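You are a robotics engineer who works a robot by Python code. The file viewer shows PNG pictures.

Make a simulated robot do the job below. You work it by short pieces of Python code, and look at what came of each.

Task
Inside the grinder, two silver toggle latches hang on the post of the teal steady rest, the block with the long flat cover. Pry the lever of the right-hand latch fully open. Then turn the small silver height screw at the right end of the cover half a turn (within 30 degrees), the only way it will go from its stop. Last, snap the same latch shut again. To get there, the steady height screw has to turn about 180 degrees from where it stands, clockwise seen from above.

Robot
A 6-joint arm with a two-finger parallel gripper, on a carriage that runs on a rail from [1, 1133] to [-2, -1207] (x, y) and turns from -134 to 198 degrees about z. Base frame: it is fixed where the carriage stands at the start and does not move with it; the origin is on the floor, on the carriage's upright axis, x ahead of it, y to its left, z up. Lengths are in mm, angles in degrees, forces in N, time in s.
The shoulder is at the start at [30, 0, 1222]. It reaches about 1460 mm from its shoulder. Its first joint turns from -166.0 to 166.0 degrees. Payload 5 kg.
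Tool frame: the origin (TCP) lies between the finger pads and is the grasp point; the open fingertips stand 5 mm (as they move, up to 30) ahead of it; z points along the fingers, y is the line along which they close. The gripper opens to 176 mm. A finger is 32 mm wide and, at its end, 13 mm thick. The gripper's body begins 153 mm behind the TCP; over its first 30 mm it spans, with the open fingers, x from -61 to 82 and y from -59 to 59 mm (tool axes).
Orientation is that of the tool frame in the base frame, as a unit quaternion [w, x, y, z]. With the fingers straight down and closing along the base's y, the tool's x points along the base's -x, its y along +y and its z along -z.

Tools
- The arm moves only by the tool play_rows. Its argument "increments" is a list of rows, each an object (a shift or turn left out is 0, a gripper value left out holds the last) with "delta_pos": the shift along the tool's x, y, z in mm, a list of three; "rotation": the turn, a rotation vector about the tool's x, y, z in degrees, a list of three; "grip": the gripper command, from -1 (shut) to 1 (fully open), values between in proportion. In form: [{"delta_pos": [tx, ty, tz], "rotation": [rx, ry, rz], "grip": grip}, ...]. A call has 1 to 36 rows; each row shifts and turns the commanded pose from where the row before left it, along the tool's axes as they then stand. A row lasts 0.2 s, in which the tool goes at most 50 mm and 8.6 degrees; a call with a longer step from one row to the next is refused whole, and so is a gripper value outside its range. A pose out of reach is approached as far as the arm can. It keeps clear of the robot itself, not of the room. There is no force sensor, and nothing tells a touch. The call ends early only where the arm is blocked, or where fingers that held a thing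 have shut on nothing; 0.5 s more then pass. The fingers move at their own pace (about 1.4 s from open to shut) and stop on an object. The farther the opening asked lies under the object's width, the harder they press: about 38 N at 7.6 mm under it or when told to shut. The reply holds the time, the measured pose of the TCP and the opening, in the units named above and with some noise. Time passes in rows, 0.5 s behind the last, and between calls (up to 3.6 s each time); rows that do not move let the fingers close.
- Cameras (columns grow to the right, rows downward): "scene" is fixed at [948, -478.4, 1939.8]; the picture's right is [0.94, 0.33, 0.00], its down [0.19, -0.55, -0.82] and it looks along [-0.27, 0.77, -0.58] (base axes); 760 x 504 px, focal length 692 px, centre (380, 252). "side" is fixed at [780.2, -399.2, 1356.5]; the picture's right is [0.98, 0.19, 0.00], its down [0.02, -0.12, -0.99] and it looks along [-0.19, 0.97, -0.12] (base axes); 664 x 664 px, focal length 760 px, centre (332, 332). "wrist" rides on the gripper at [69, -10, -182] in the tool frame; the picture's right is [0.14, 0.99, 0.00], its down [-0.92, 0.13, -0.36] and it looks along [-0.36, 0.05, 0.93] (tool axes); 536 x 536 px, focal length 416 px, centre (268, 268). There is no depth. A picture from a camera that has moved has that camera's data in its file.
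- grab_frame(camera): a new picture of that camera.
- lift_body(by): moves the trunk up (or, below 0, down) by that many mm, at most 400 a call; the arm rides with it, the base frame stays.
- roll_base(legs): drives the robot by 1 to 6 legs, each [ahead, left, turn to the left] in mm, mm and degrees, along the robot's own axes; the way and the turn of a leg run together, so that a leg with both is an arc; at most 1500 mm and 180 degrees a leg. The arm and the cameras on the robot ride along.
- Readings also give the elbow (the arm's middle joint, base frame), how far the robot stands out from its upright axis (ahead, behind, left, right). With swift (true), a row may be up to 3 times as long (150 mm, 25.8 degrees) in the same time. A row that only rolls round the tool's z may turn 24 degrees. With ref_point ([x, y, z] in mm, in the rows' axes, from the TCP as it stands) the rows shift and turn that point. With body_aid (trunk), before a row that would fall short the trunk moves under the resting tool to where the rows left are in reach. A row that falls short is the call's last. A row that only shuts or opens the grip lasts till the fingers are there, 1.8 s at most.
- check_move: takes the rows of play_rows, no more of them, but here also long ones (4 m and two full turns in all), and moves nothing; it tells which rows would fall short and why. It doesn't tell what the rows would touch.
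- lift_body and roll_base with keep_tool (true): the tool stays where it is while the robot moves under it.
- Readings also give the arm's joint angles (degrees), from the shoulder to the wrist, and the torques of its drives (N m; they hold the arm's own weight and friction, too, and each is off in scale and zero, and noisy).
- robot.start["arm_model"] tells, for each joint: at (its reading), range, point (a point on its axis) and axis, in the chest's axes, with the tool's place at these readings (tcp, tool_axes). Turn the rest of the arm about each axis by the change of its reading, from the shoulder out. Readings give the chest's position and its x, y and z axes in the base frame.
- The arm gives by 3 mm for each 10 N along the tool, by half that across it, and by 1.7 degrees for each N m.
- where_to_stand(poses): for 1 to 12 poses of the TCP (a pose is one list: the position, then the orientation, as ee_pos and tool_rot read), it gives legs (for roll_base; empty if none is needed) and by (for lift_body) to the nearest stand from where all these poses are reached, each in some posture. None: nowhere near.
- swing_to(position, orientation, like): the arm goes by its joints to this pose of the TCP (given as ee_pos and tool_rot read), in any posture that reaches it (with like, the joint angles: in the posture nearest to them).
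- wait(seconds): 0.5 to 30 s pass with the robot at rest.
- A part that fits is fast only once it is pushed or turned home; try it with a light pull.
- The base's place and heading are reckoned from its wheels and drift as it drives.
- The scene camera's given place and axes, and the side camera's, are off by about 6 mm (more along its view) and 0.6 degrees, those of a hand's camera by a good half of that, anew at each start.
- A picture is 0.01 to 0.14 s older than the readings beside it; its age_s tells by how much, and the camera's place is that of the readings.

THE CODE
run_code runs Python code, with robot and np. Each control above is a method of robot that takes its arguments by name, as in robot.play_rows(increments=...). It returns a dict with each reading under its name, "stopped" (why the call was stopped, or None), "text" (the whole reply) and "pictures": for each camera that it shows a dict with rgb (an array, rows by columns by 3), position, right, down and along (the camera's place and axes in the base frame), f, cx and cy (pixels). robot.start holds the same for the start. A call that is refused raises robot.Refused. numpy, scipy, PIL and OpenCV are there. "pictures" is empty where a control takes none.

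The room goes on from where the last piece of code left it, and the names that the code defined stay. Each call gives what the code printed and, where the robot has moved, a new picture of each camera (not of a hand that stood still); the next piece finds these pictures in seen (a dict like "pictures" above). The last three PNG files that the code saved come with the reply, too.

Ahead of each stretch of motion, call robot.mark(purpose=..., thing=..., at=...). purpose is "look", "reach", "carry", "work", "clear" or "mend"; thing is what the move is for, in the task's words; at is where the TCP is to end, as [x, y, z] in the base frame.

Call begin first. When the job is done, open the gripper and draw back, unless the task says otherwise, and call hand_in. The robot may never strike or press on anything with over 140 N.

Request:
begin()

```text
The code runs in /workdir/runs/start0.
time_s: 0.0
ee_pos: [723.5, 400.9, 1523.7]
tool_rot: [0.0, 0.0, 1.0, 0.0]
grip_width: 176.0
joint angles: [-30.1, 26.8, 0.0, 59.4, 0.0, 93.7, 30.1]
joint torques: [-0.41, -62.06, 1.14, -19.46, 0.03, -0.37, 0.15]
elbow: [319.1, 166.6, 1781.7]
trunk travel left (down, up): [-189.0, 161.0]
robot x, y, heading: [2.1, 0.2, 0.2]
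stands out: [783.0, 247.0, 1364.0, 1437.0]
chest position: [0.4, 0.2, 1222.8]
chest axes: [[1.0, 0.0, 0.0], [0.0, 1.0, 0.0], [0.0, 0.0, 1.0]]
at 0 s; pictures: scene, wrist, side
```

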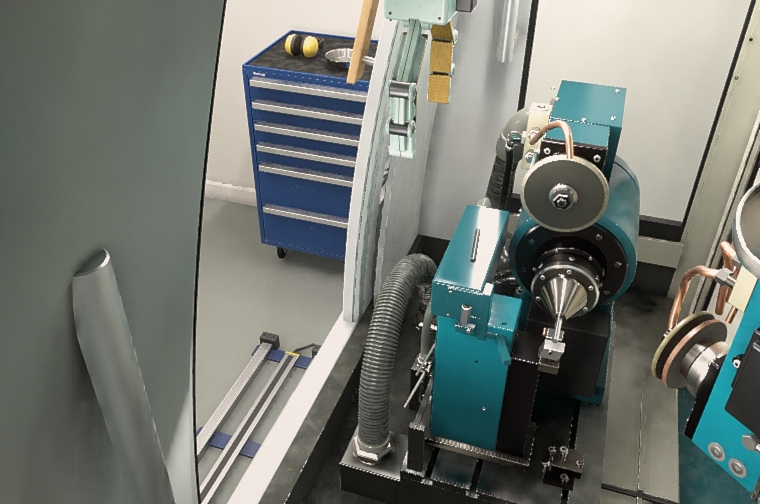

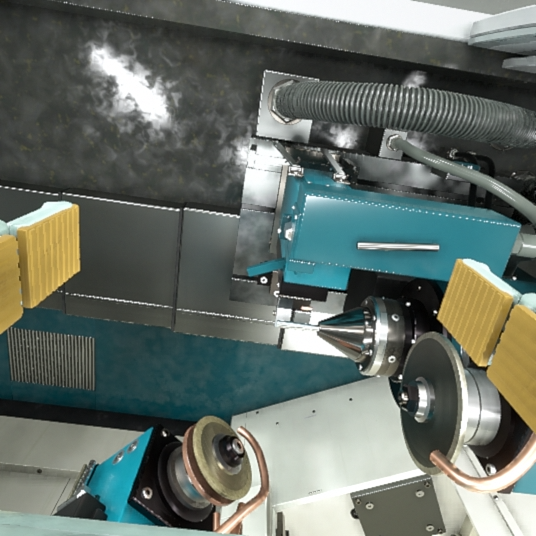

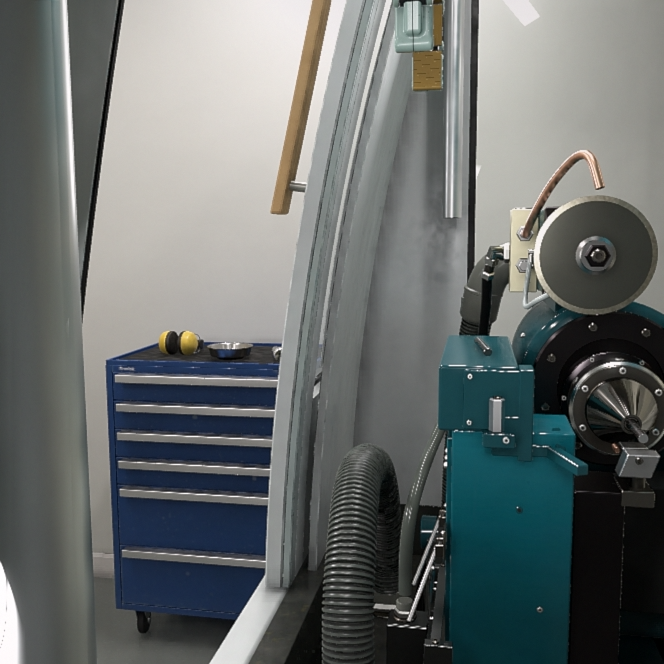

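```python
from PIL import Image
import cv2, json
s=robot.start
print(s.keys())
print(s['arm_model'])
for k,p in s['pictures'].items():
    print(k,{a:b for a,b in p.items() if a!='rgb'})
def crop(p,box,sc,name,grid=True):
    im=p['rgb'] if isinstance(p,dict) else p
    x0,y0,x1,y1=box
    c=cv2.resize(np.ascontiguousarray(im[y0:y1,x0:x1]),None,fx=sc,fy=sc,interpolation=cv2.INTER_CUBIC)
    if grid:
        st=10 if (x1-x0)<=160 else 20
        for x in range((x0+st-1)//st*st,x1,st):
            X=int((x-x0+.5)*sc); cv2.line(c,(X,0),(X,8),(255,255,0),1); cv2.putText(c,str(x),(X-12,20),0,0.38,(255,255,0),1)
        for y in range((y0+st-1)//st*st,y1,st):
            Y=int((y-y0+.5)*sc); cv2.line(c,(0,Y),(8,Y),(255,255,0),1); cv2.putText(c,str(y),(10,Y+4),0,0.38,(255,255,0),1)
    Image.fromarray(c).save(name)
P0=s['pictures']
crop(P0['scene'],(380,190,560,480),4,'a.png')
crop(P0['side'],(370,320,600,664),3,'b.png')
crop(P0['wrist'],(230,110,410,290),6,'c.png')
```

```text
dict_keys(['stopped', 'text', 'time_s', 'ee_pos', 'tool_rot', 'grip_width', 'joint angles', 'joint torques', 'elbow', 'trunk travel left (down, up)', 'robot x, y, heading', 'stands out', 'chest position', 'chest axes', 'pictures', 'arm_model'])
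{'at': [-30.08, 26.85, 0.0, 59.42, 0.0, 93.73, 30.08], 'range': [[-164.0, 164.0], [-84.0, 118.0], [0.0, 0.0], [2.0, 147.0], [-164.0, 164.0], [-115.0, 115.0], [-172.0, 172.0]], 'point': [[30.0, 0.0, -178.0], [30.0, 0.0, 0.0], [106.2, 44.1, 173.9], [318.6, 167.2, 559.2], [446.1, 241.0, 613.9], [722.3, 401.0, 634.8], [722.3, 401.0, 564.8]], 'axis': [[0.0, 0.0, -1.0], [-0.5012, 0.8653, 0.0], [0.0, 0.0, 0.0], [-0.5012, 0.8653, 0.0], [0.8635, 0.5001, 0.0651], [-0.5012, 0.8653, 0.0], [0.0, 0.0, -1.0]], 'slides': [False, False, False, False, False, False, False], 'tcp': [722.3, 401.0, 301.8], 'tool_axes': [[-1.0, 0.0, 0.0], [0.0, 1.0, 0.0], [0.0, 0.0, -1.0]]}
scene {'position': array([ 948. , -478.4, 1939.8]), 'right': array([0.9444, 0.3289, 0.    ]), 'down': array([ 0.1901, -0.546 , -0.8159]), 'along': array([-0.2683,  0.7706, -0.5781]), 'f': 692.4, 'cx': 380.0, 'cy': 252.0, 'age_s': 0.092}
wrist {'position': array([ 653.4,  391.6, 1705. ]), 'right': array([-1.378e-01,  9.905e-01, -2.000e-04]), 'down': array([0.9231, 0.1285, 0.3625]), 'along': array([ 0.359 ,  0.0498, -0.932 ]), 'f': 415.6, 'cx': 268.0, 'cy': 268.0, 'age_s': 0.046}
side {'position': array([ 780.2, -399.2, 1356.5]), 'right': array([0.9819, 0.1895, 0.    ]), 'down': array([ 0.0232, -0.1201, -0.9925]), 'along': array([-0.1881,  0.9745, -0.1223]), 'f': 760.3, 'cx': 332.0, 'cy': 332.0, 'age_s': 0.067}
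at 0 s; pictures: a.png, b.png, c.png
```

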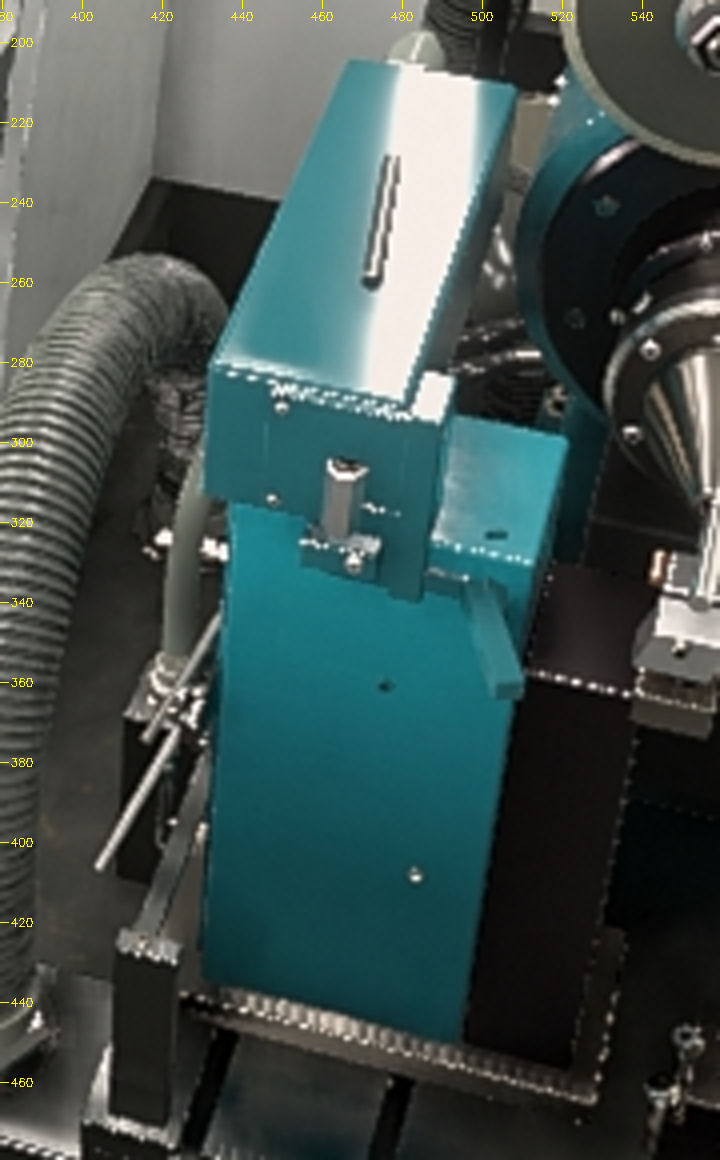

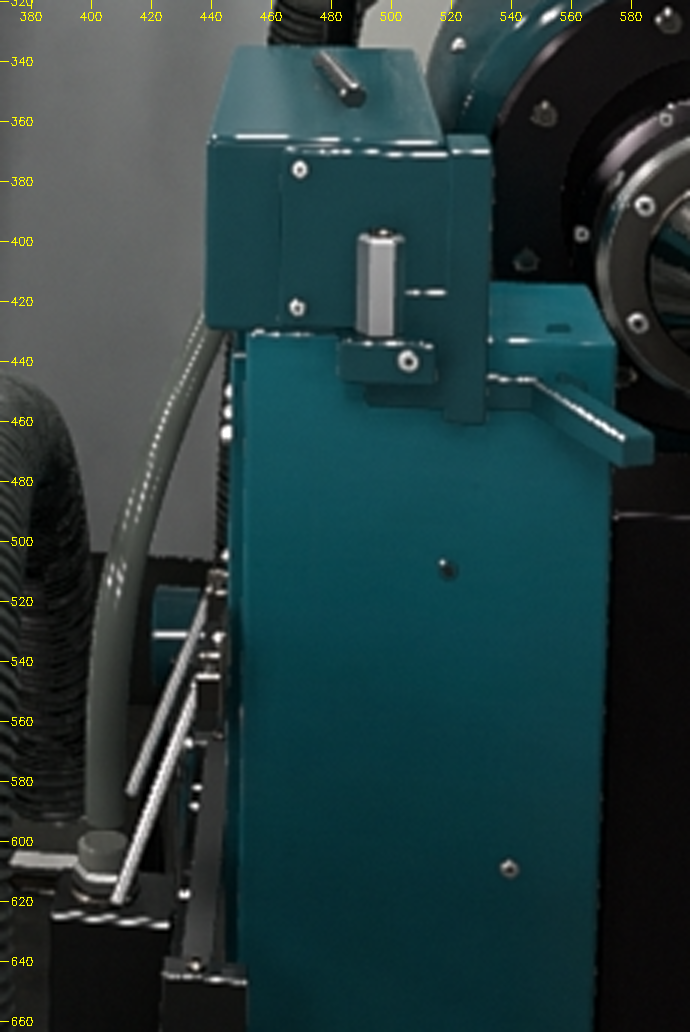

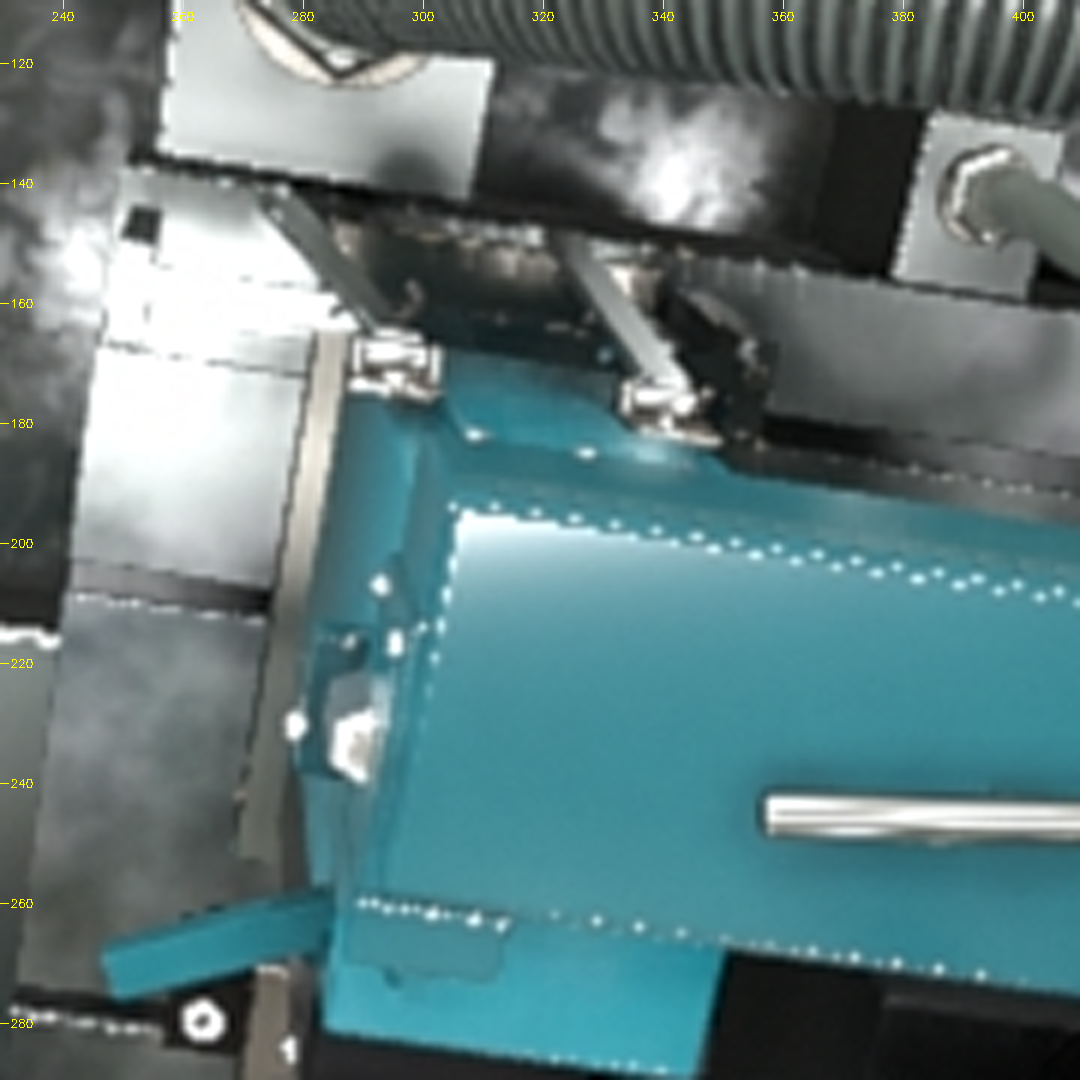

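```python
def ray(p,u,v):
    d=p['along']+p['right']*(u-p['cx'])/p['f']+p['down']*(v-p['cy'])/p['f']
    return np.array(p['position'],float),d/np.linalg.norm(d)
def proj(p,X):
    d=np.array(X,float)-p['position']
    z=d@p['along']
    return np.array([p['cx']+p['f']*(d@p['right'])/z,p['cy']+p['f']*(d@p['down'])/z]).T
def tri(obs):
    A=np.zeros((3,3));b=np.zeros(3)
    for p,u,v in obs:
        o,d=ray(p,u,v);M=np.eye(3)-np.outer(d,d);A+=M;b+=M@o
    X=np.linalg.solve(A,b)
    return X.round(1),[(proj(p,X)-[u,v]).round(1) for p,u,v in obs]
sc,sd,wr=P0['scene'],P0['side'],P0['wrist']
pts={
'screwtop':[(sc,466,305.5),(sd,497,398),(wr,289,234)],
'cover corner -x-y':[(sc,433,280.5),(sd,440,365),(wr,305.5,194.5)],
'cover corner +x-y':[(sc,481,290),(sd,517,366),(wr,298,260.5)],
'rod end':[(sc,472,259),(sd,488,351),(wr,357.5,245)],
'lever R tip':[(sc,404.5,406),(sd,408.5,620),(wr,274,141)],
'lever L tip':[(sc,416,374),(sd,413.5,584),(wr,324,148)],
'lever R top':[(sc,424,369),(sd,435,548),(wr,294,166)],
'lever L top':[(sc,434,344),(sd,439,517),(wr,342,175)],
'arm tip':[(sc,506.5,361),(sd,582,465),(wr,248,272)],
'post top +x-y':[(sc,512,330),(sd,574,434),(wr,284,281)],
}
for k,o in pts.items(): print(k,*tri(o))
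crop(P0['scene'],(395,325,455,425),10,'a.png')
crop(P0['side'],(390,490,470,650),7,'b.png')
crop(P0['side'],(470,385,540,465),12,'c.png')
```

```text
screwtop [ 797.4  436.1 1183. ] [array([ 6.8, -1.1]), array([-4.9,  0. ]), array([-2.3, -4.9])]
cover corner -x-y [ 735.8  444.3 1215.9] [array([ 7.2, -1.4]), array([-3.7,  0.4]), array([-2.7, -6.9])]
cover corner +x-y [ 818.9  448.1 1216.2] [array([ 7.5, -2.4]), array([-4.4,  1. ]), array([-3.3, -6.3])]
rod end [ 787.1  516.3 1223.7] [array([ 7.2, -1. ]), array([-4.9, -0.6]), array([-2.5, -5.9])]
lever R tip [704.2 405.8 931.5] [array([ 7. , -1.1]), array([-6.9,  1. ]), array([-2. , -3.1])]
lever L tip [702.1 495.4 932.1] [array([ 7.6, -1.3]), array([-6.3,  0.8]), array([-2.2, -4.1])]
lever R top [ 731.2  442.  1004. ] [array([ 7.9, -0.7]), array([-6. , -0.1]), array([-2.1, -4.9])]
lever L top [ 732.   518.9 1008.8] [array([ 8.9, -3.7]), array([-5.2,  2.8]), array([-3.8, -6.4])]
arm tip [ 882.1  389.  1125. ] [array([ 6.9, -2.1]), array([-6. ,  1.5]), array([-2.7, -3.7])]
post top +x-y [ 879.6  443.2 1145.3] [array([ 7.1, -1. ]), array([-5.8, -0.3]), array([-2.2, -4.4])]
at 0 s; pictures: a.png, b.png, c.png
```

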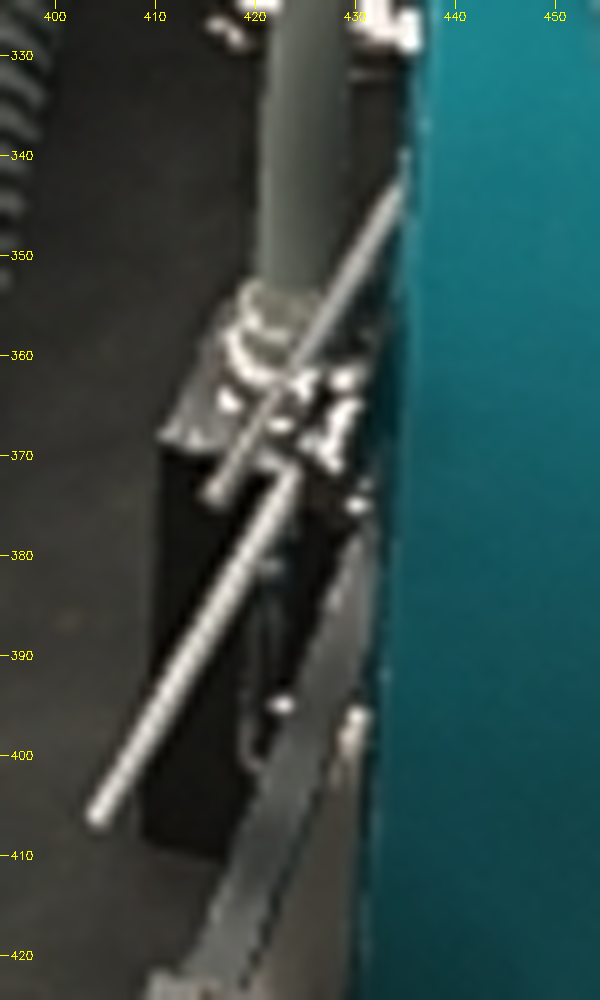

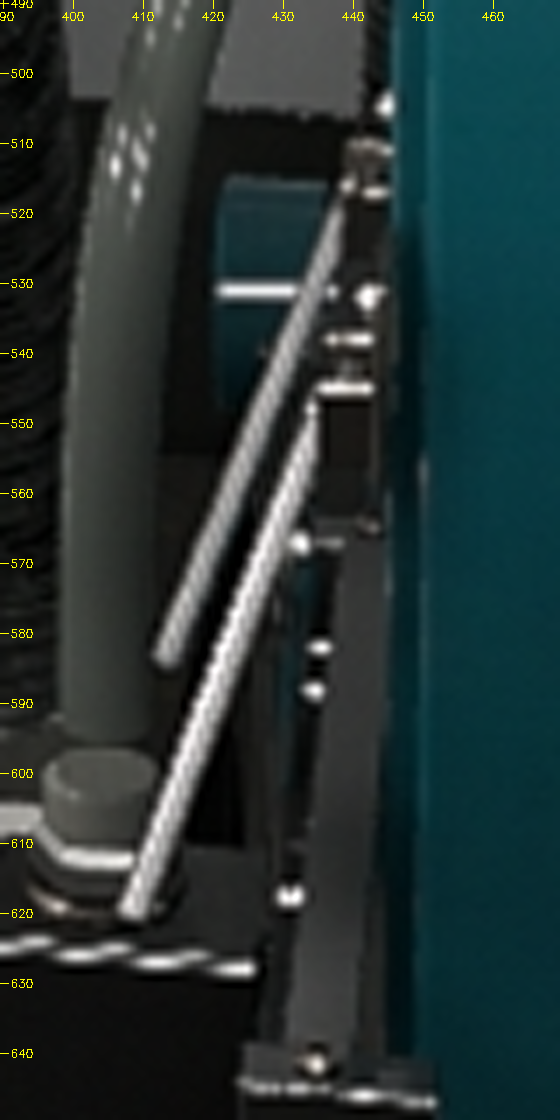

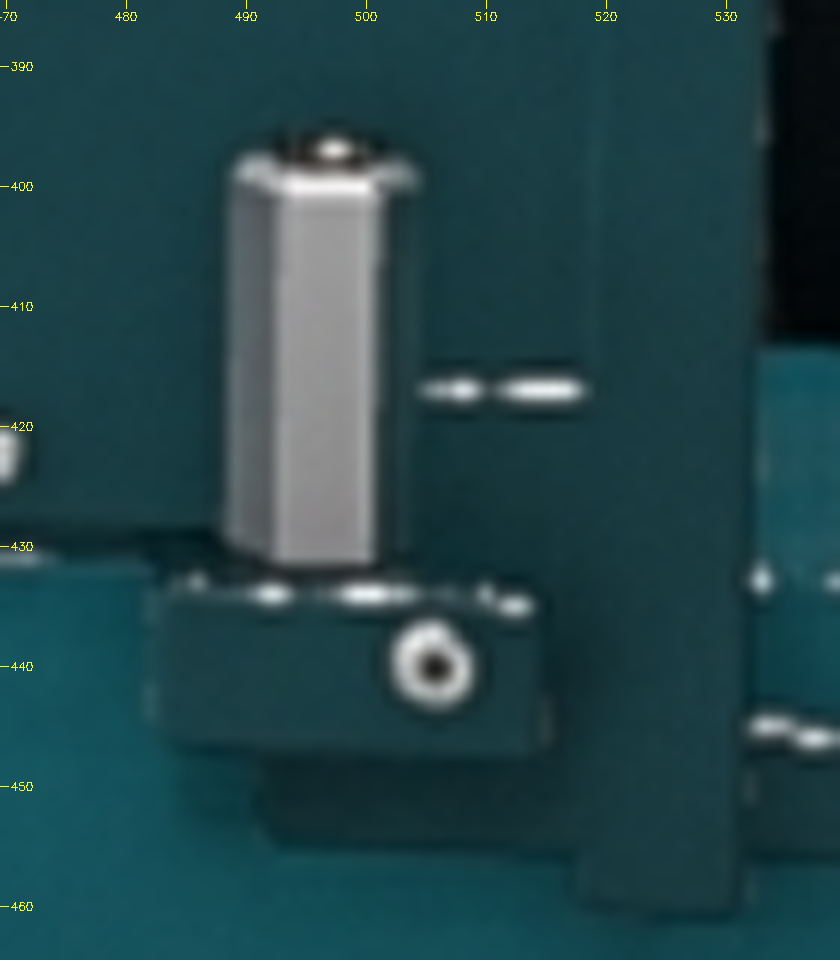

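```python
def grab(cam,n=4):
    ps=[robot.grab_frame(camera=cam)['pictures'][cam] for _ in range(n)]
    p=dict(ps[-1]); p['rgb']=np.mean([q['rgb'].astype(float) for q in ps],0).round().astype(np.uint8)
    for k in ['position','right','down','along']: p[k]=np.mean([q[k] for q in ps],0)
    return p
r=robot.grab_frame(camera='wrist'); print(r['text']); print(r.keys())
A0={c:grab(c,4) for c in ['scene','side','wrist']}
crop(A0['scene'],(360,0,490,170),6,'a.png')
crop(A0['side'],(375,0,475,110),9,'b.png')
crop(A0['wrist'],(0,0,536,536),2,'c.png')
print(A0['wrist']['position'])
```

```text
taken
dict_keys(['stopped', 'text', 'taken', 'pictures'])
[ 653.4  391.6 1705. ]
at 0 s; pictures: a.png, b.png, c.png
```

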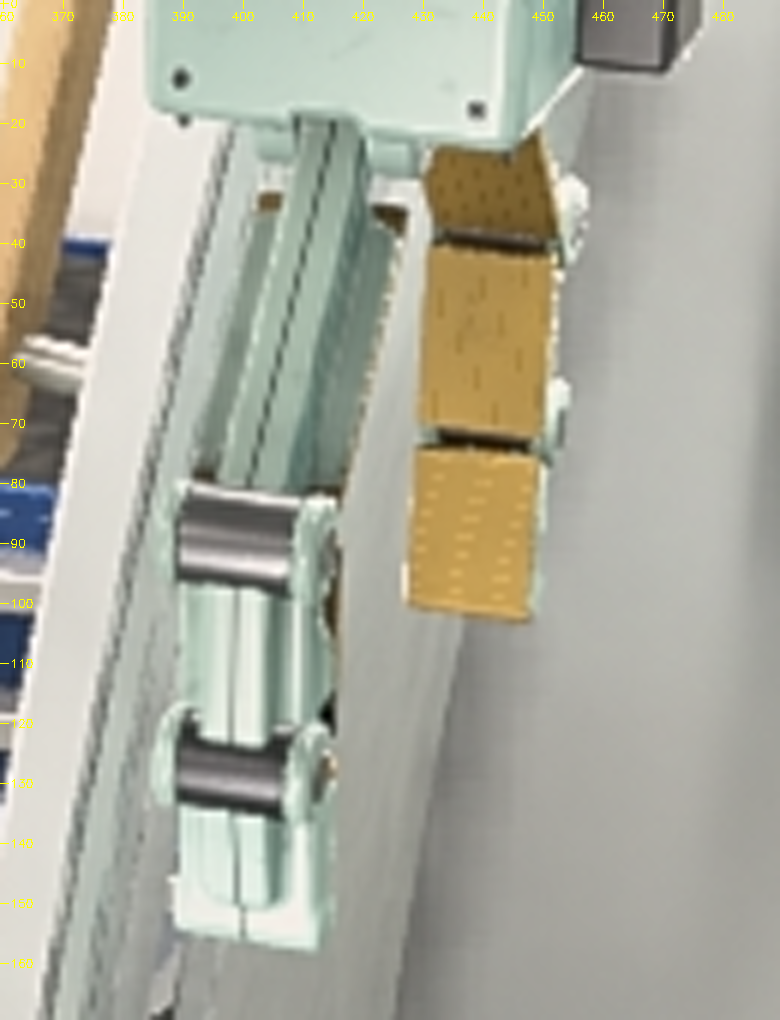

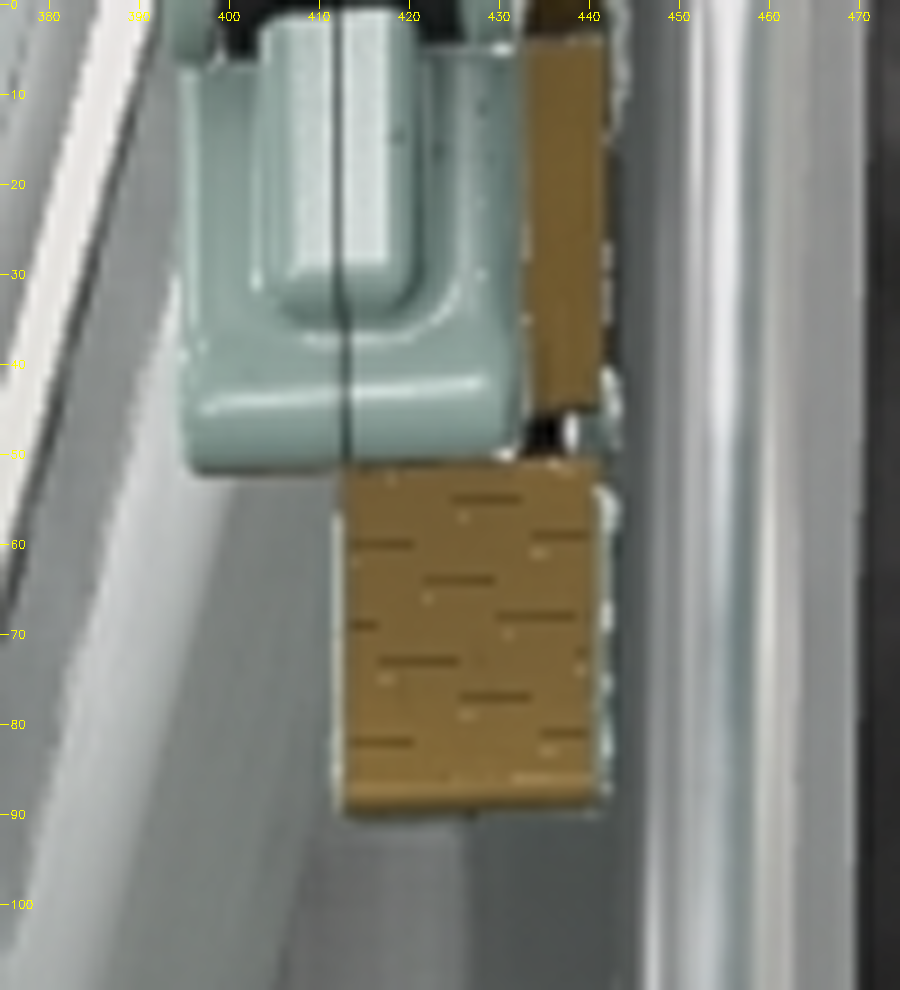

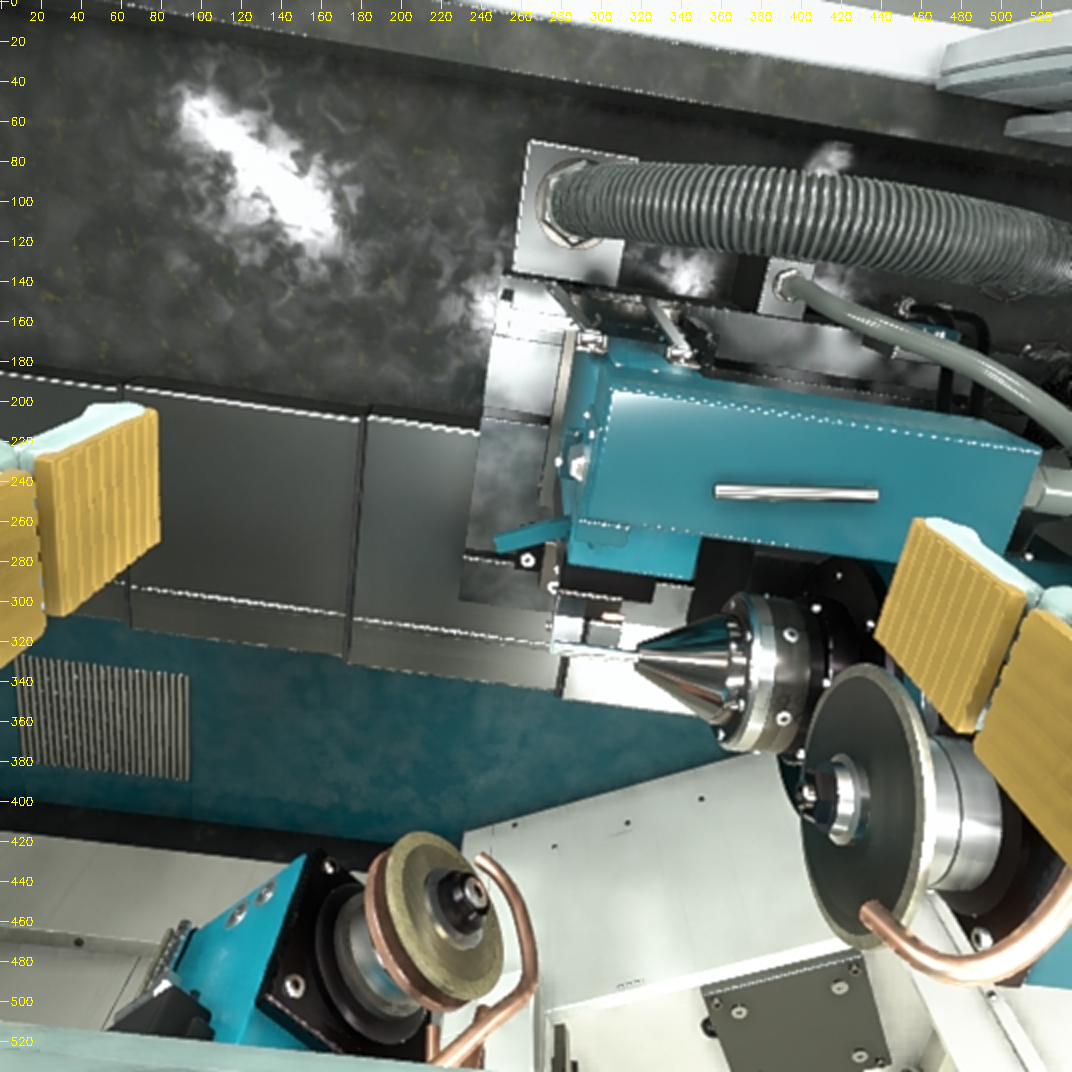

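```python
from scipy.spatial.transform import Rotation as Ro
from scipy.optimize import least_squares
def Rq(q): return Ro.from_quat([q[1],q[2],q[3],q[0]]).as_matrix()
def qR(R):
    q=Ro.from_matrix(R).as_quat(); return [q[3],q[0],q[1],q[2]]
def camR(p):
    M=np.array([p['right'],p['down'],p['along']]).T
    U,_,V=np.linalg.svd(M); return U@V
for c in A0: A0[c]['name']=c
corr={c:np.zeros(6) for c in A0}
def fix(p,cr=None):
    cr=corr if cr is None else cr
    c=cr[p['name']]; R=camR(p); R2=R@Ro.from_rotvec(np.radians(c[3:])).as_matrix()
    q=dict(p); q['position']=p['position']+R@c[:3]; q['right'],q['down'],q['along']=R2.T
    return q
sc,sd,wr=A0['scene'],A0['side'],A0['wrist']
OBS={k:[(A0[n],o[1],o[2]) for n,o in zip(['scene','side','wrist'],v)] for k,v in pts.items() if 'top' not in k or k=='screwtop'}
OBS['wheelnut']=[(sc,561,200.5),(sd,597,256),(wr,405,396)]
OBS['cover far -x']=[(sc,467,204),(sd,450.5,335.5),(wr,519,224)]
OBS['bolt1']=[(sc,449.5,291),(sd,469.5,376),(wr,295.5,216.5)]
OBS['bolt2']=[(sc,447.5,314.2),(sd,468.7,422),(wr,293,207)]
OBS['bolt3']=[(sc,467.7,330),(sd,505.5,440),(wr,278.7,230)]
T0=np.array([722.8,401.2,1523.7]);R0=Rq([0,0,1,0])
KN=[]
for (p,u,v,t) in [(sc,427.5,100,(15.5,88,5)),(sc,447.5,103,(-15.5,88,5)),(sd,412.5,90,(15.5,88,5)),(sd,441,89,(-15.5,88,5)),
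    (wr,457,259,(15.5,88,5)),(wr,436.5,317,(-15.5,88,5)),(wr,78,204,(15.5,-88,5)),(wr,79.5,270,(-15.5,-88,5)),(sd,413,51.5,(0,-90,5)),(sc,399.8,156,(0,-99,4))]:
    X=T0+R0@np.array(t);KN.append((p,u,v,X)); print(p['name'],(proj(p,X)-[u,v]).round(1))
def bundle(verbose=True):
    global corr,PT
    names=list(OBS); X0=np.concatenate([tri([(fix(p),u,v) for p,u,v in OBS[k]])[0] for k in names])
    cams=['scene','side','wrist']
    sig={'scene':[5,5,9,.45,.45,.45],'side':[5,5,9,.45,.45,.45],'wrist':[2.5,2.5,4,.25,.25,.25]}
    def res(x):
        cr={c:x[6*i:6*i+6] for i,c in enumerate(cams)}; X=x[18:].reshape(-1,3); r=[];cache={}
        def F(p):
            if id(p) not in cache: cache[id(p)]=fix(p,cr)
            return cache[id(p)]
        for c in cams: r+=list(cr[c]/sig[c])
        for k,Xk in zip(names,X):
            for p,u,v in OBS[k]: r+=list((proj(F(p),Xk)-[u,v])/(0.7 if p['name']!='wrist' else 1.0))
        for p,u,v,Xk in KN: r+=list((proj(F(p),Xk)-[u,v])/(1.0 if p['name']!='wrist' else 2.0))
        return np.array(r)
    o=least_squares(res,np.concatenate([corr[c] for c in cams]+[X0]),loss='soft_l1')
    corr={c:o.x[6*i:6*i+6] for i,c in enumerate(cams)}
    PT=dict(zip(names,o.x[18:].reshape(-1,3)))
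    if verbose:
        for c in cams: print(c,corr[c].round(2))
        for k in names: print(k,PT[k].round(1),[list((proj(fix(p),PT[k])-[u,v]).round(1)) for p,u,v in OBS[k]])
        print([(p['name'],list((proj(fix(p),X)-[u,v]).round(1))) for p,u,v,X in KN])
np.set_printoptions(legacy='1.25',suppress=True)
bundle()
```

```text
scene [12.3  0.5]
scene [12.1  0.2]
side [5.1 3.8]
side [4.3 3.8]
wrist [-1.4 -2. ]
wrist [ 0.6 -2.5]
wrist [3.1 2.8]
wrist [ 3.1 -0.4]
side [6.1 4.9]
scene [13.9 -0.6]
scene [ 4.7  -2.51  6.61 -0.1   0.8   0.13]
side [ 3.56  3.27  1.39  0.03 -0.03  0.52]
wrist [ 0.44 -0.64  1.88 -0.06  0.05 -0.19]
screwtop [ 805.   441.6 1178. ] [[-0.2, 0.4], [0.1, -0.2], [0.3, 0.1]]
cover corner -x-y [ 742.9  449.4 1211.8] [[-0.2, -0.1], [0.7, -0.0], [0.0, -1.1]]
cover corner +x-y [ 826.4  453.9 1211.6] [[0.3, -1.2], [0.2, 0.2], [-0.5, -1.2]]
rod end [ 795.3  523.  1218. ] [[0.3, 0.4], [-0.2, -0.2], [0.1, -0.0]]
lever R tip [711.4 410.8 927.7] [[-0.3, -0.0], [-0.1, 0.0], [0.1, 0.8]]
lever L tip [709.3 500.7 927.8] [[0.2, -0.4], [-0.1, 0.2], [-0.3, 0.0]]
arm tip [ 890.   394.1 1120.2] [[0.1, -0.6], [-0.1, 0.3], [-0.5, 0.3]]
wheelnut [ 925.4  582.8 1329.5] [[-0.3, 0.8], [0.2, -0.3], [0.5, -0.1]]
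cover far -x [ 743.6  713.7 1211.6] [[0.1, 0.2], [-0.3, -0.0], [0.1, 0.5]]
bolt1 [ 774.8  443.4 1201.3] [[0.2, 0.1], [-0.1, -0.0], [-0.0, -0.0]]
bolt2 [ 774.6  443.2 1149.4] [[0.2, 0.1], [-0.0, -0.1], [0.1, -0.2]]
bolt3 [ 814.3  430.4 1134.1] [[-0.0, 0.5], [-0.1, -0.2], [0.3, 0.4]]
[('scene', [-0.5, 0.0]), ('scene', [-0.6, -0.3]), ('side', [0.4, 0.2]), ('side', [-0.4, -0.1]), ('wrist', [-1.0, -0.6]), ('wrist', [0.6, -0.7]), ('wrist', [-0.0, 2.4]), ('wrist', [-0.0, -0.2]), ('side', [0.2, 0.4]), ('scene', [0.7, -0.6])]
at 0 s; pictures: none, as the robot has not moved
```

```python
fs,fd,fw=fix(sc),fix(sd),fix(wr)
def onplane(p,u,v,ax,val):
    o,d=ray(p,u,v); return (o+d*(val-o[ax])/d[ax]).round(1)
print('hose base corner -x-y',tri([(fs,340,462),(fw,264,69)]))
print('hose base corner +x-y',tri([(fs,400,477),(fw,256,135)]))
print('hose foot',tri([(fs,373,445),(fw,289,101)]))
print('thin hose foot',tri([(fs,421.5,358),(fd,403.5,606),(fw,394,142)]))
print('door foot',tri([(fs,347,322),(fd,273,588),(fw,470,38)]))
print('rail top front',tri([(fs,416.5,425),(fd,437,643)]))
print('spindle tip',tri([(fs,556,340),(fd,644,440),(fw,277,323)]))
print('latch R hinge',tri([(fd,439,545),(fw,289,170)]), onplane(fd,439,545,1,436),onplane(fd,439,538,1,448),onplane(fd,439,564,1,436))
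for u,v in [(289,166),(303,168),(288,175),(302,176.5),(334,174),(347,175),(334,181),(349,183)]: print(onplane(fw,u,v,2,1005))
# hose centre line in plane x
for u,v in [(373,440),(374,400),(377,360),(383,325),(393,290),(405,272),(420,266)]: print('hose sc',onplane(fs,u,v,0,637))
for u,v in [(347,660),(348,600),(351,550),(356,500),(362,470),(370,462)]: print('hose sd',onplane(fd,u,v,0,637))
print('sill',[onplane(fs,u,v,2,885) for u,v in [(340,322),(356,324),(203,500),(231,500),(262,500),(372,335)]])
print([onplane(fw,u,v,2,885) for u,v in [(200,2),(460,40),(300,50),(500,75)]])
crop(A0['scene'],(300,220,600,504),3,'a.png')
crop(A0['wrist'],(255,125,365,200),10,'b.png')
crop(A0['side'],(300,420,480,664),4,'c.png')
```

```text
hose base corner -x-y (array([586.4, 373.9, 752.9]), [array([-1. , -0.1]), array([0.2, 1.1])])
hose base corner +x-y (array([716.8, 374.4, 758.7]), [array([-0.6,  0. ]), array([0.1, 0.6])])
hose foot (array([638.9, 434.4, 756.6]), [array([-0.5,  0. ]), array([0.1, 0.5])])
thin hose foot (array([683.1, 654.9, 820.8]), [array([0.6, 0.2]), array([ 0.6, -0.4]), array([ 0.1, -1.1])])
door foot (array([462.5, 763.9, 777.7]), [array([1.9, 0. ]), array([4.5, 0.3]), array([ 0.5, -7.2])])
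rail top front (array([745.1, 379.1, 921. ]), [array([-0.1, -0. ]), array([0.1, 0.1])])
spindle tip (array([ 961.3,  450.6, 1135.9]), [array([-0.7,  1. ]), array([ 0.5, -1.1]), array([0.6, 0.3])])
latch R hinge (array([ 744.7,  439.6, 1006.1]), [array([ 1.3, -0.1]), array([ 0. , -0.9])]) [ 743.4  436.  1007.4] [ 742.8  448.  1010.8] [743.6 436.  984.8]
[ 739.9  438.8 1005. ]
[ 739.8  462.2 1005. ]
[ 754.6  439.5 1005. ]
[ 753.7  462.9 1005. ]
[ 742.2  514.7 1005. ]
[ 740.8  536.4 1005. ]
[ 753.5  517.  1005. ]
[ 753.2  542.4 1005. ]
hose sc [637.  443.1 762. ]
hose sc [637.  449.2 878.4]
hose sc [637.  467.1 973.9]
hose sc [ 637.   503.1 1035.3]
hose sc [ 637.   565.6 1075.8]
hose sc [ 637.   649.9 1060.5]
hose sc [637.  776.4 987.4]
hose sd [637.  433.8 859.1]
hose sd [637.  443.4 929. ]
hose sd [637.  466.9 980.9]
hose sd [ 637.   506.5 1029.5]
hose sd [ 637.   556.8 1052.5]
hose sd [ 637.   631.1 1041.3]
sill [array([488.2, 643.1, 885. ]), array([525.3, 648.5, 885. ]), array([431.7, 128.8, 885. ]), array([477.9, 144.4, 885. ]), array([529. , 161.7, 885. ]), array([572. , 625.2, 885. ])]
[array([507.8, 254.6, 885. ]), array([500.7, 707.2, 885. ]), array([555.3, 434.2, 885. ]), array([544.1, 795. , 885. ])]
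at 0 s; pictures: a.png, b.png, c.png
```

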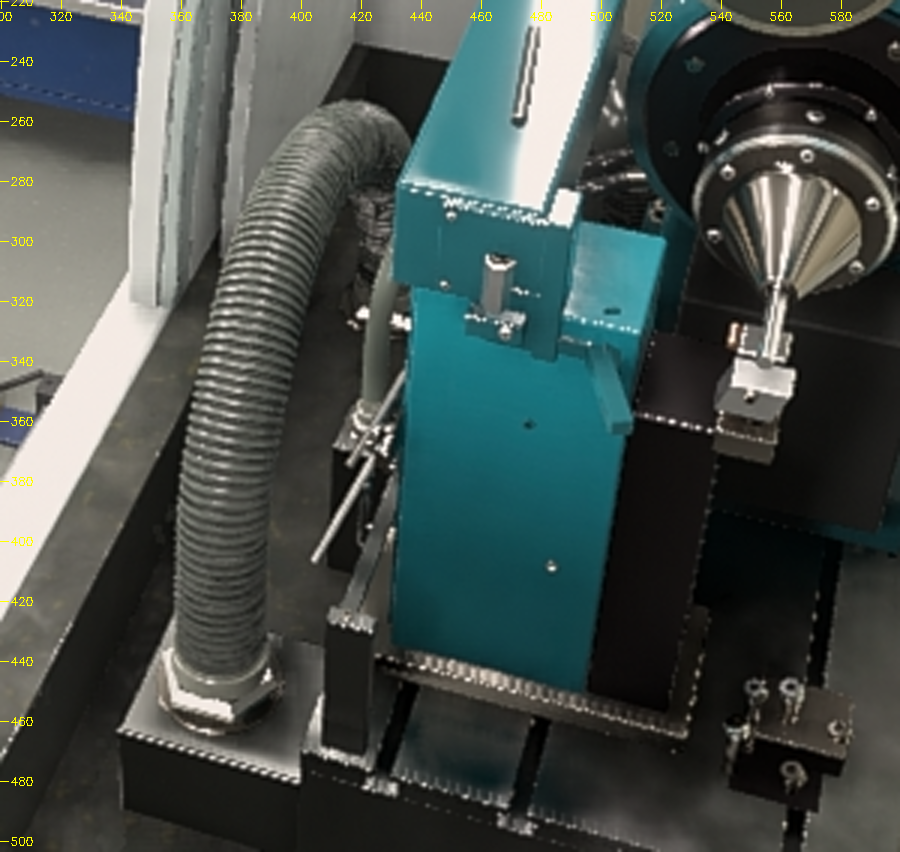

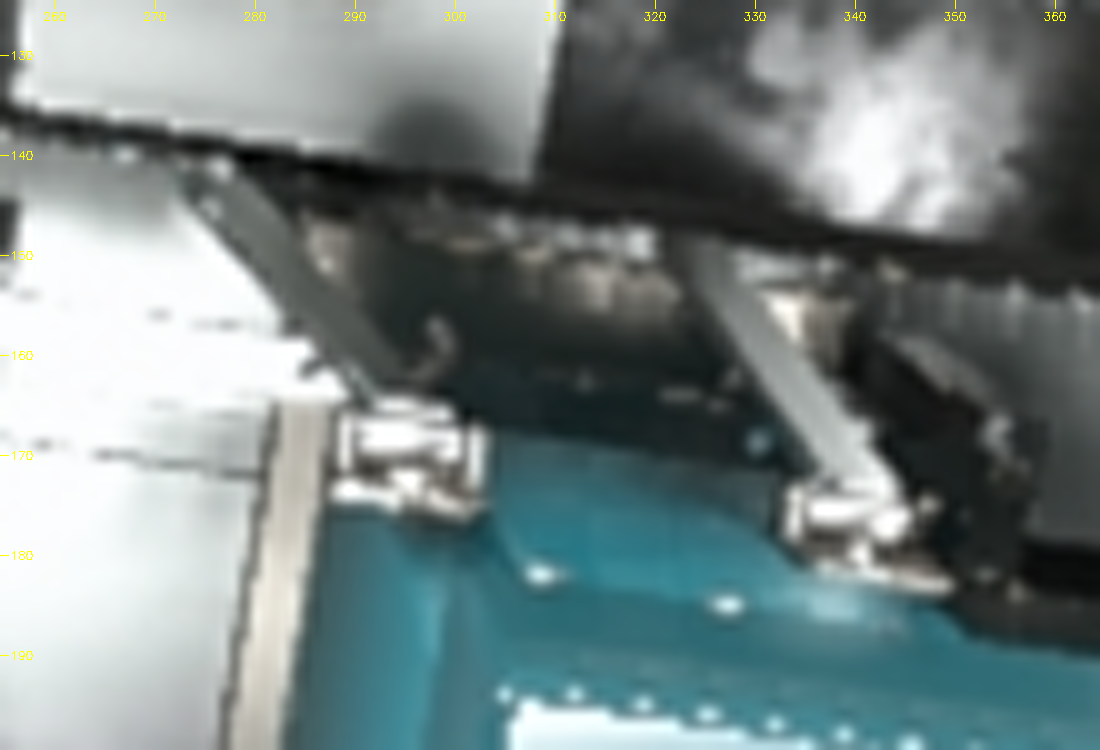

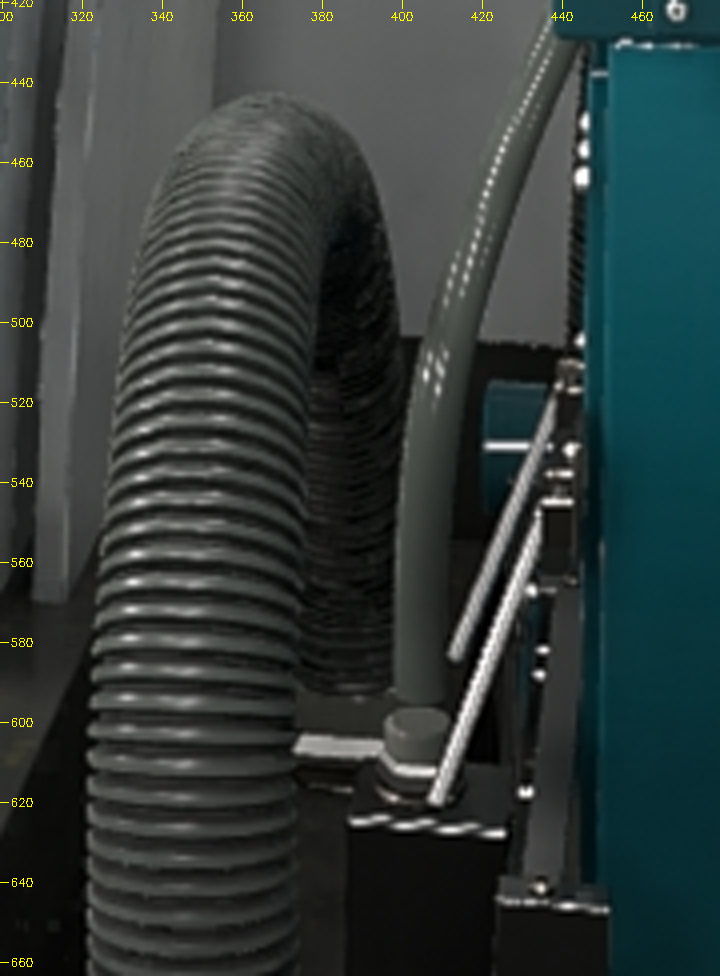

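```python
def curve(pts,n=200):
    pts=np.array(pts,float); c=np.polyfit(pts[:,1],pts[:,0],min(2,len(pts)-1)); v=np.linspace(pts[0,1],pts[-1,1],n); return np.c_[np.polyval(c,v),v]
def match(pa,ca,pb,cb):
    for u,v in ca:
        best=min(((np.abs(tri([(pa,u,v),(pb,a,b)])[1]).sum(),a,b) for a,b in cb))
        print((round(u),round(v)),tri([(pa,u,v),(pb,best[1],best[2])])[0],round(best[0],1))
print('right door edge'); match(fd,curve([(121,0),(100,160),(83,318)],5),fs,curve([(226,0),(205,170),(196,300),(193,400),(197,504)]))
print('left door edge'); match(fd,curve([(345,0),(300,200),(275,400),(266,585)],7),fs,curve([(385,20),(362,120),(348,220),(343,320)]))
print('handle',tri([(fs,352,82),(fd,280,213)]))
print('2nd wheel',tri([(fs,668,345),(fw,237,446)]))
AM=s['arm_model']; CH=np.array(s['chest position'])
def fk(q,chest=None,allp=False):
    chest=CH if chest is None else chest
    R=np.eye(3);t=np.zeros(3);P=[]
    for i in range(7):
        p=np.array(AM['point'][i]);a=np.array(AM['axis'][i]);P.append(R@p+t+chest)
        if np.linalg.norm(a)>0:
            Ri=Ro.from_rotvec(a/np.linalg.norm(a)*np.radians(q[i]-AM['at'][i])).as_matrix()
            t=t+R@(p-Ri@p);R=R@Ri
    T=R@np.array(AM['tcp'])+t+chest;RR=R@np.array(AM['tool_axes']).T
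    return (T,RR,np.array(P)) if allp else (T,RR)
def ik(T,R,q0,chest=None):
    idx=[0,1,3,4,5,6]
    def f(x):
        q=np.zeros(7);q[idx]=x;t,r=fk(q,chest);return np.r_[t-T,300*Ro.from_matrix(r@R.T).as_rotvec()]
    o=least_squares(f,np.array(q0,float)[idx]);q=np.zeros(7);q[idx]=o.x;return q,o.cost
def rot(ax,deg): return Ro.from_rotvec(np.radians(deg)*np.eye(3)['xyz'.index(ax)]).as_matrix()
RH=np.array([[0,0,1],[1,0,0],[0,1,0]],float).T  # tool x up, y +x, z +y
q=s['joint angles']
for T,R in [((750,330,1280),rot('x',-45)@RH),((722,340,960),rot('y',23)@RH),((722,405,953),rot('y',23)@RH),((690,405,1004),rot('y',90)@RH),((700,405,1040),rot('y',130)@RH),((805,412,1162),RH)]:
    q,c=ik(np.array(T),R,q);print(q.round(1),round(c,3),fk(q,allp=True)[2][[3,5]].round())
```

```text
right door edge
(121, 0) [ 579.    30.  1490.7] 1.4
(110, 80) [ 550.1   69.5 1455.5] 0.6
(100, 159) [ 549.4   52.4 1404. ] 0.0
(91, 238) [ 550.1   34.9 1354.5] 0.0
(83, 318) [ 549.6   21.5 1307. ] 0.0
left door edge
(345, 0) [ 642.6  432.1 1603. ] 5.5
(321, 98) [ 575.5  636.1 1540.9] 6.9
(301, 195) [ 475.7  935.4 1429.7] 3.9
(286, 292) [ 443.9  927.2 1257.9] 0.0
(275, 390) [ 444.7  838.1 1097.4] 0.2
(269, 488) [436.8 812.6 933.2] 0.2
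(266, 585) [434.5 794.2 767.1] 0.2
handle (array([ 465.3,  810. , 1395.3]), [array([0.2, 0. ]), array([-0.2, -0. ])])
2nd wheel (array([1127.6,  410.8, 1216. ]), [array([ 2.7, -1.9]), array([-0.9, -3.4])])
[ -7.5  27.    0.  102.7  55.3  58.5  63.5] 0.0 [[ 362.   44. 1781.]
 [ 750.   95. 1515.]]
[ -0.6  67.8   0.  108.8  90.6  90.   26.5] 0.0 [[ 649.    6. 1427.]
 [ 722.    7.  960.]]
[ -5.9  68.4   0.  107.9  95.9  89.6  26.6] 0.0 [[ 648.   64. 1420.]
 [ 722.   72.  953.]]
[ -6.2  63.5   0.  114.4  96.2  89.8  92.1] 0.0 [[ 628.   65. 1472.]
 [ 690.   72. 1004.]]
[ -6.1  60.4   0.  114.5  96.1  89.5 135.1] 0.0 [[ 614.   63. 1505.]
 [ 700.   72. 1040.]]
[ -5.8  53.3   0.  102.9  95.3  87.7  23.6] 0.0 [[ 576.   56. 1574.]
 [ 805.   79. 1162.]]
at 0 s; pictures: none, as the robot has not moved
```

```python
print('left outer',[onplane(fd,u,v,1,785) for u,v in [(345,0),(300,200),(275,400),(266,585)]])
print('left outer sc',[onplane(fs,u,v,1,785) for u,v in [(385,20),(362,120),(348,220),(343,320)]])
for y0 in (0,40,80,120):
    print(y0,'sd',[onplane(fd,u,v,1,y0)[[0,2]] for u,v in [(121,0),(100,160),(83,318)]])
    print(y0,'sc',[onplane(fs,u,v,1,y0)[[0,2]] for u,v in [(226,0),(205,170),(196,300),(193,400),(197,504)]])
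print('tube'); match(fs,[(95,275),(125,400),(150,500)],fd,curve([(35,0),(45,330),(55,660)]))
crop(A0['scene'],(0,0,400,504),2,'a.png')
crop(A0['side'],(0,0,420,664),2,'b.png')
crop(A0['wrist'],(270,195,320,265),14,'c.png')
```

```text
left outer [array([ 579.1,  785. , 1710.5]), array([ 505.1,  785. , 1414.1]), array([ 458.4,  785. , 1091.7]), array([436.6, 785. , 771.6])]
left outer sc [array([ 543.3,  785. , 1537.3]), array([ 495.2,  785. , 1325.9]), array([ 458.4,  785. , 1070.7]), array([437.8, 785. , 760.1])]
0 sd [array([ 592.9, 1481.2]), array([ 576.5, 1397.5]), array([ 561.6, 1309.4])]
0 sc [array([ 671.8, 1789.9]), array([ 629.8, 1637.7]), array([ 593.8, 1477.9]), array([ 562.6, 1316.1]), array([ 531.4, 1096.8])]
40 sd [array([ 573.7, 1494.1]), array([ 555.7, 1402. ]), array([ 539.3, 1305. ])]
40 sc [array([ 648.2, 1777.3]), array([ 602.6, 1612.1]), array([ 563.5, 1438.7]), array([ 529.7, 1263.2]), array([ 495.8, 1025.3])]
80 sd [array([ 554.6, 1507. ]), array([ 534.9, 1406.4]), array([ 517. , 1300.6])]
80 sc [array([ 624.5, 1764.7]), array([ 575.3, 1586.6]), array([ 533.2, 1399.6]), array([ 496.7, 1210.3]), array([460.2, 953.8])]
120 sd [array([ 535.4, 1519.8]), array([ 514.1, 1410.9]), array([ 494.7, 1296.2])]
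120 sc [array([ 600.8, 1752.1]), array([ 548.1, 1561. ]), array([ 502.9, 1360.5]), array([ 463.8, 1157.4]), array([424.6, 882.2])]
tube
(95, 275) [ 514.6   -6.6 1494.6] 103.5
(125, 400) [ 598.8 -117.  1450.7] 60.3
(150, 500) [ 655.5 -190.4 1422.3] 12.8
at 0 s; pictures: a.png, b.png, c.png
```

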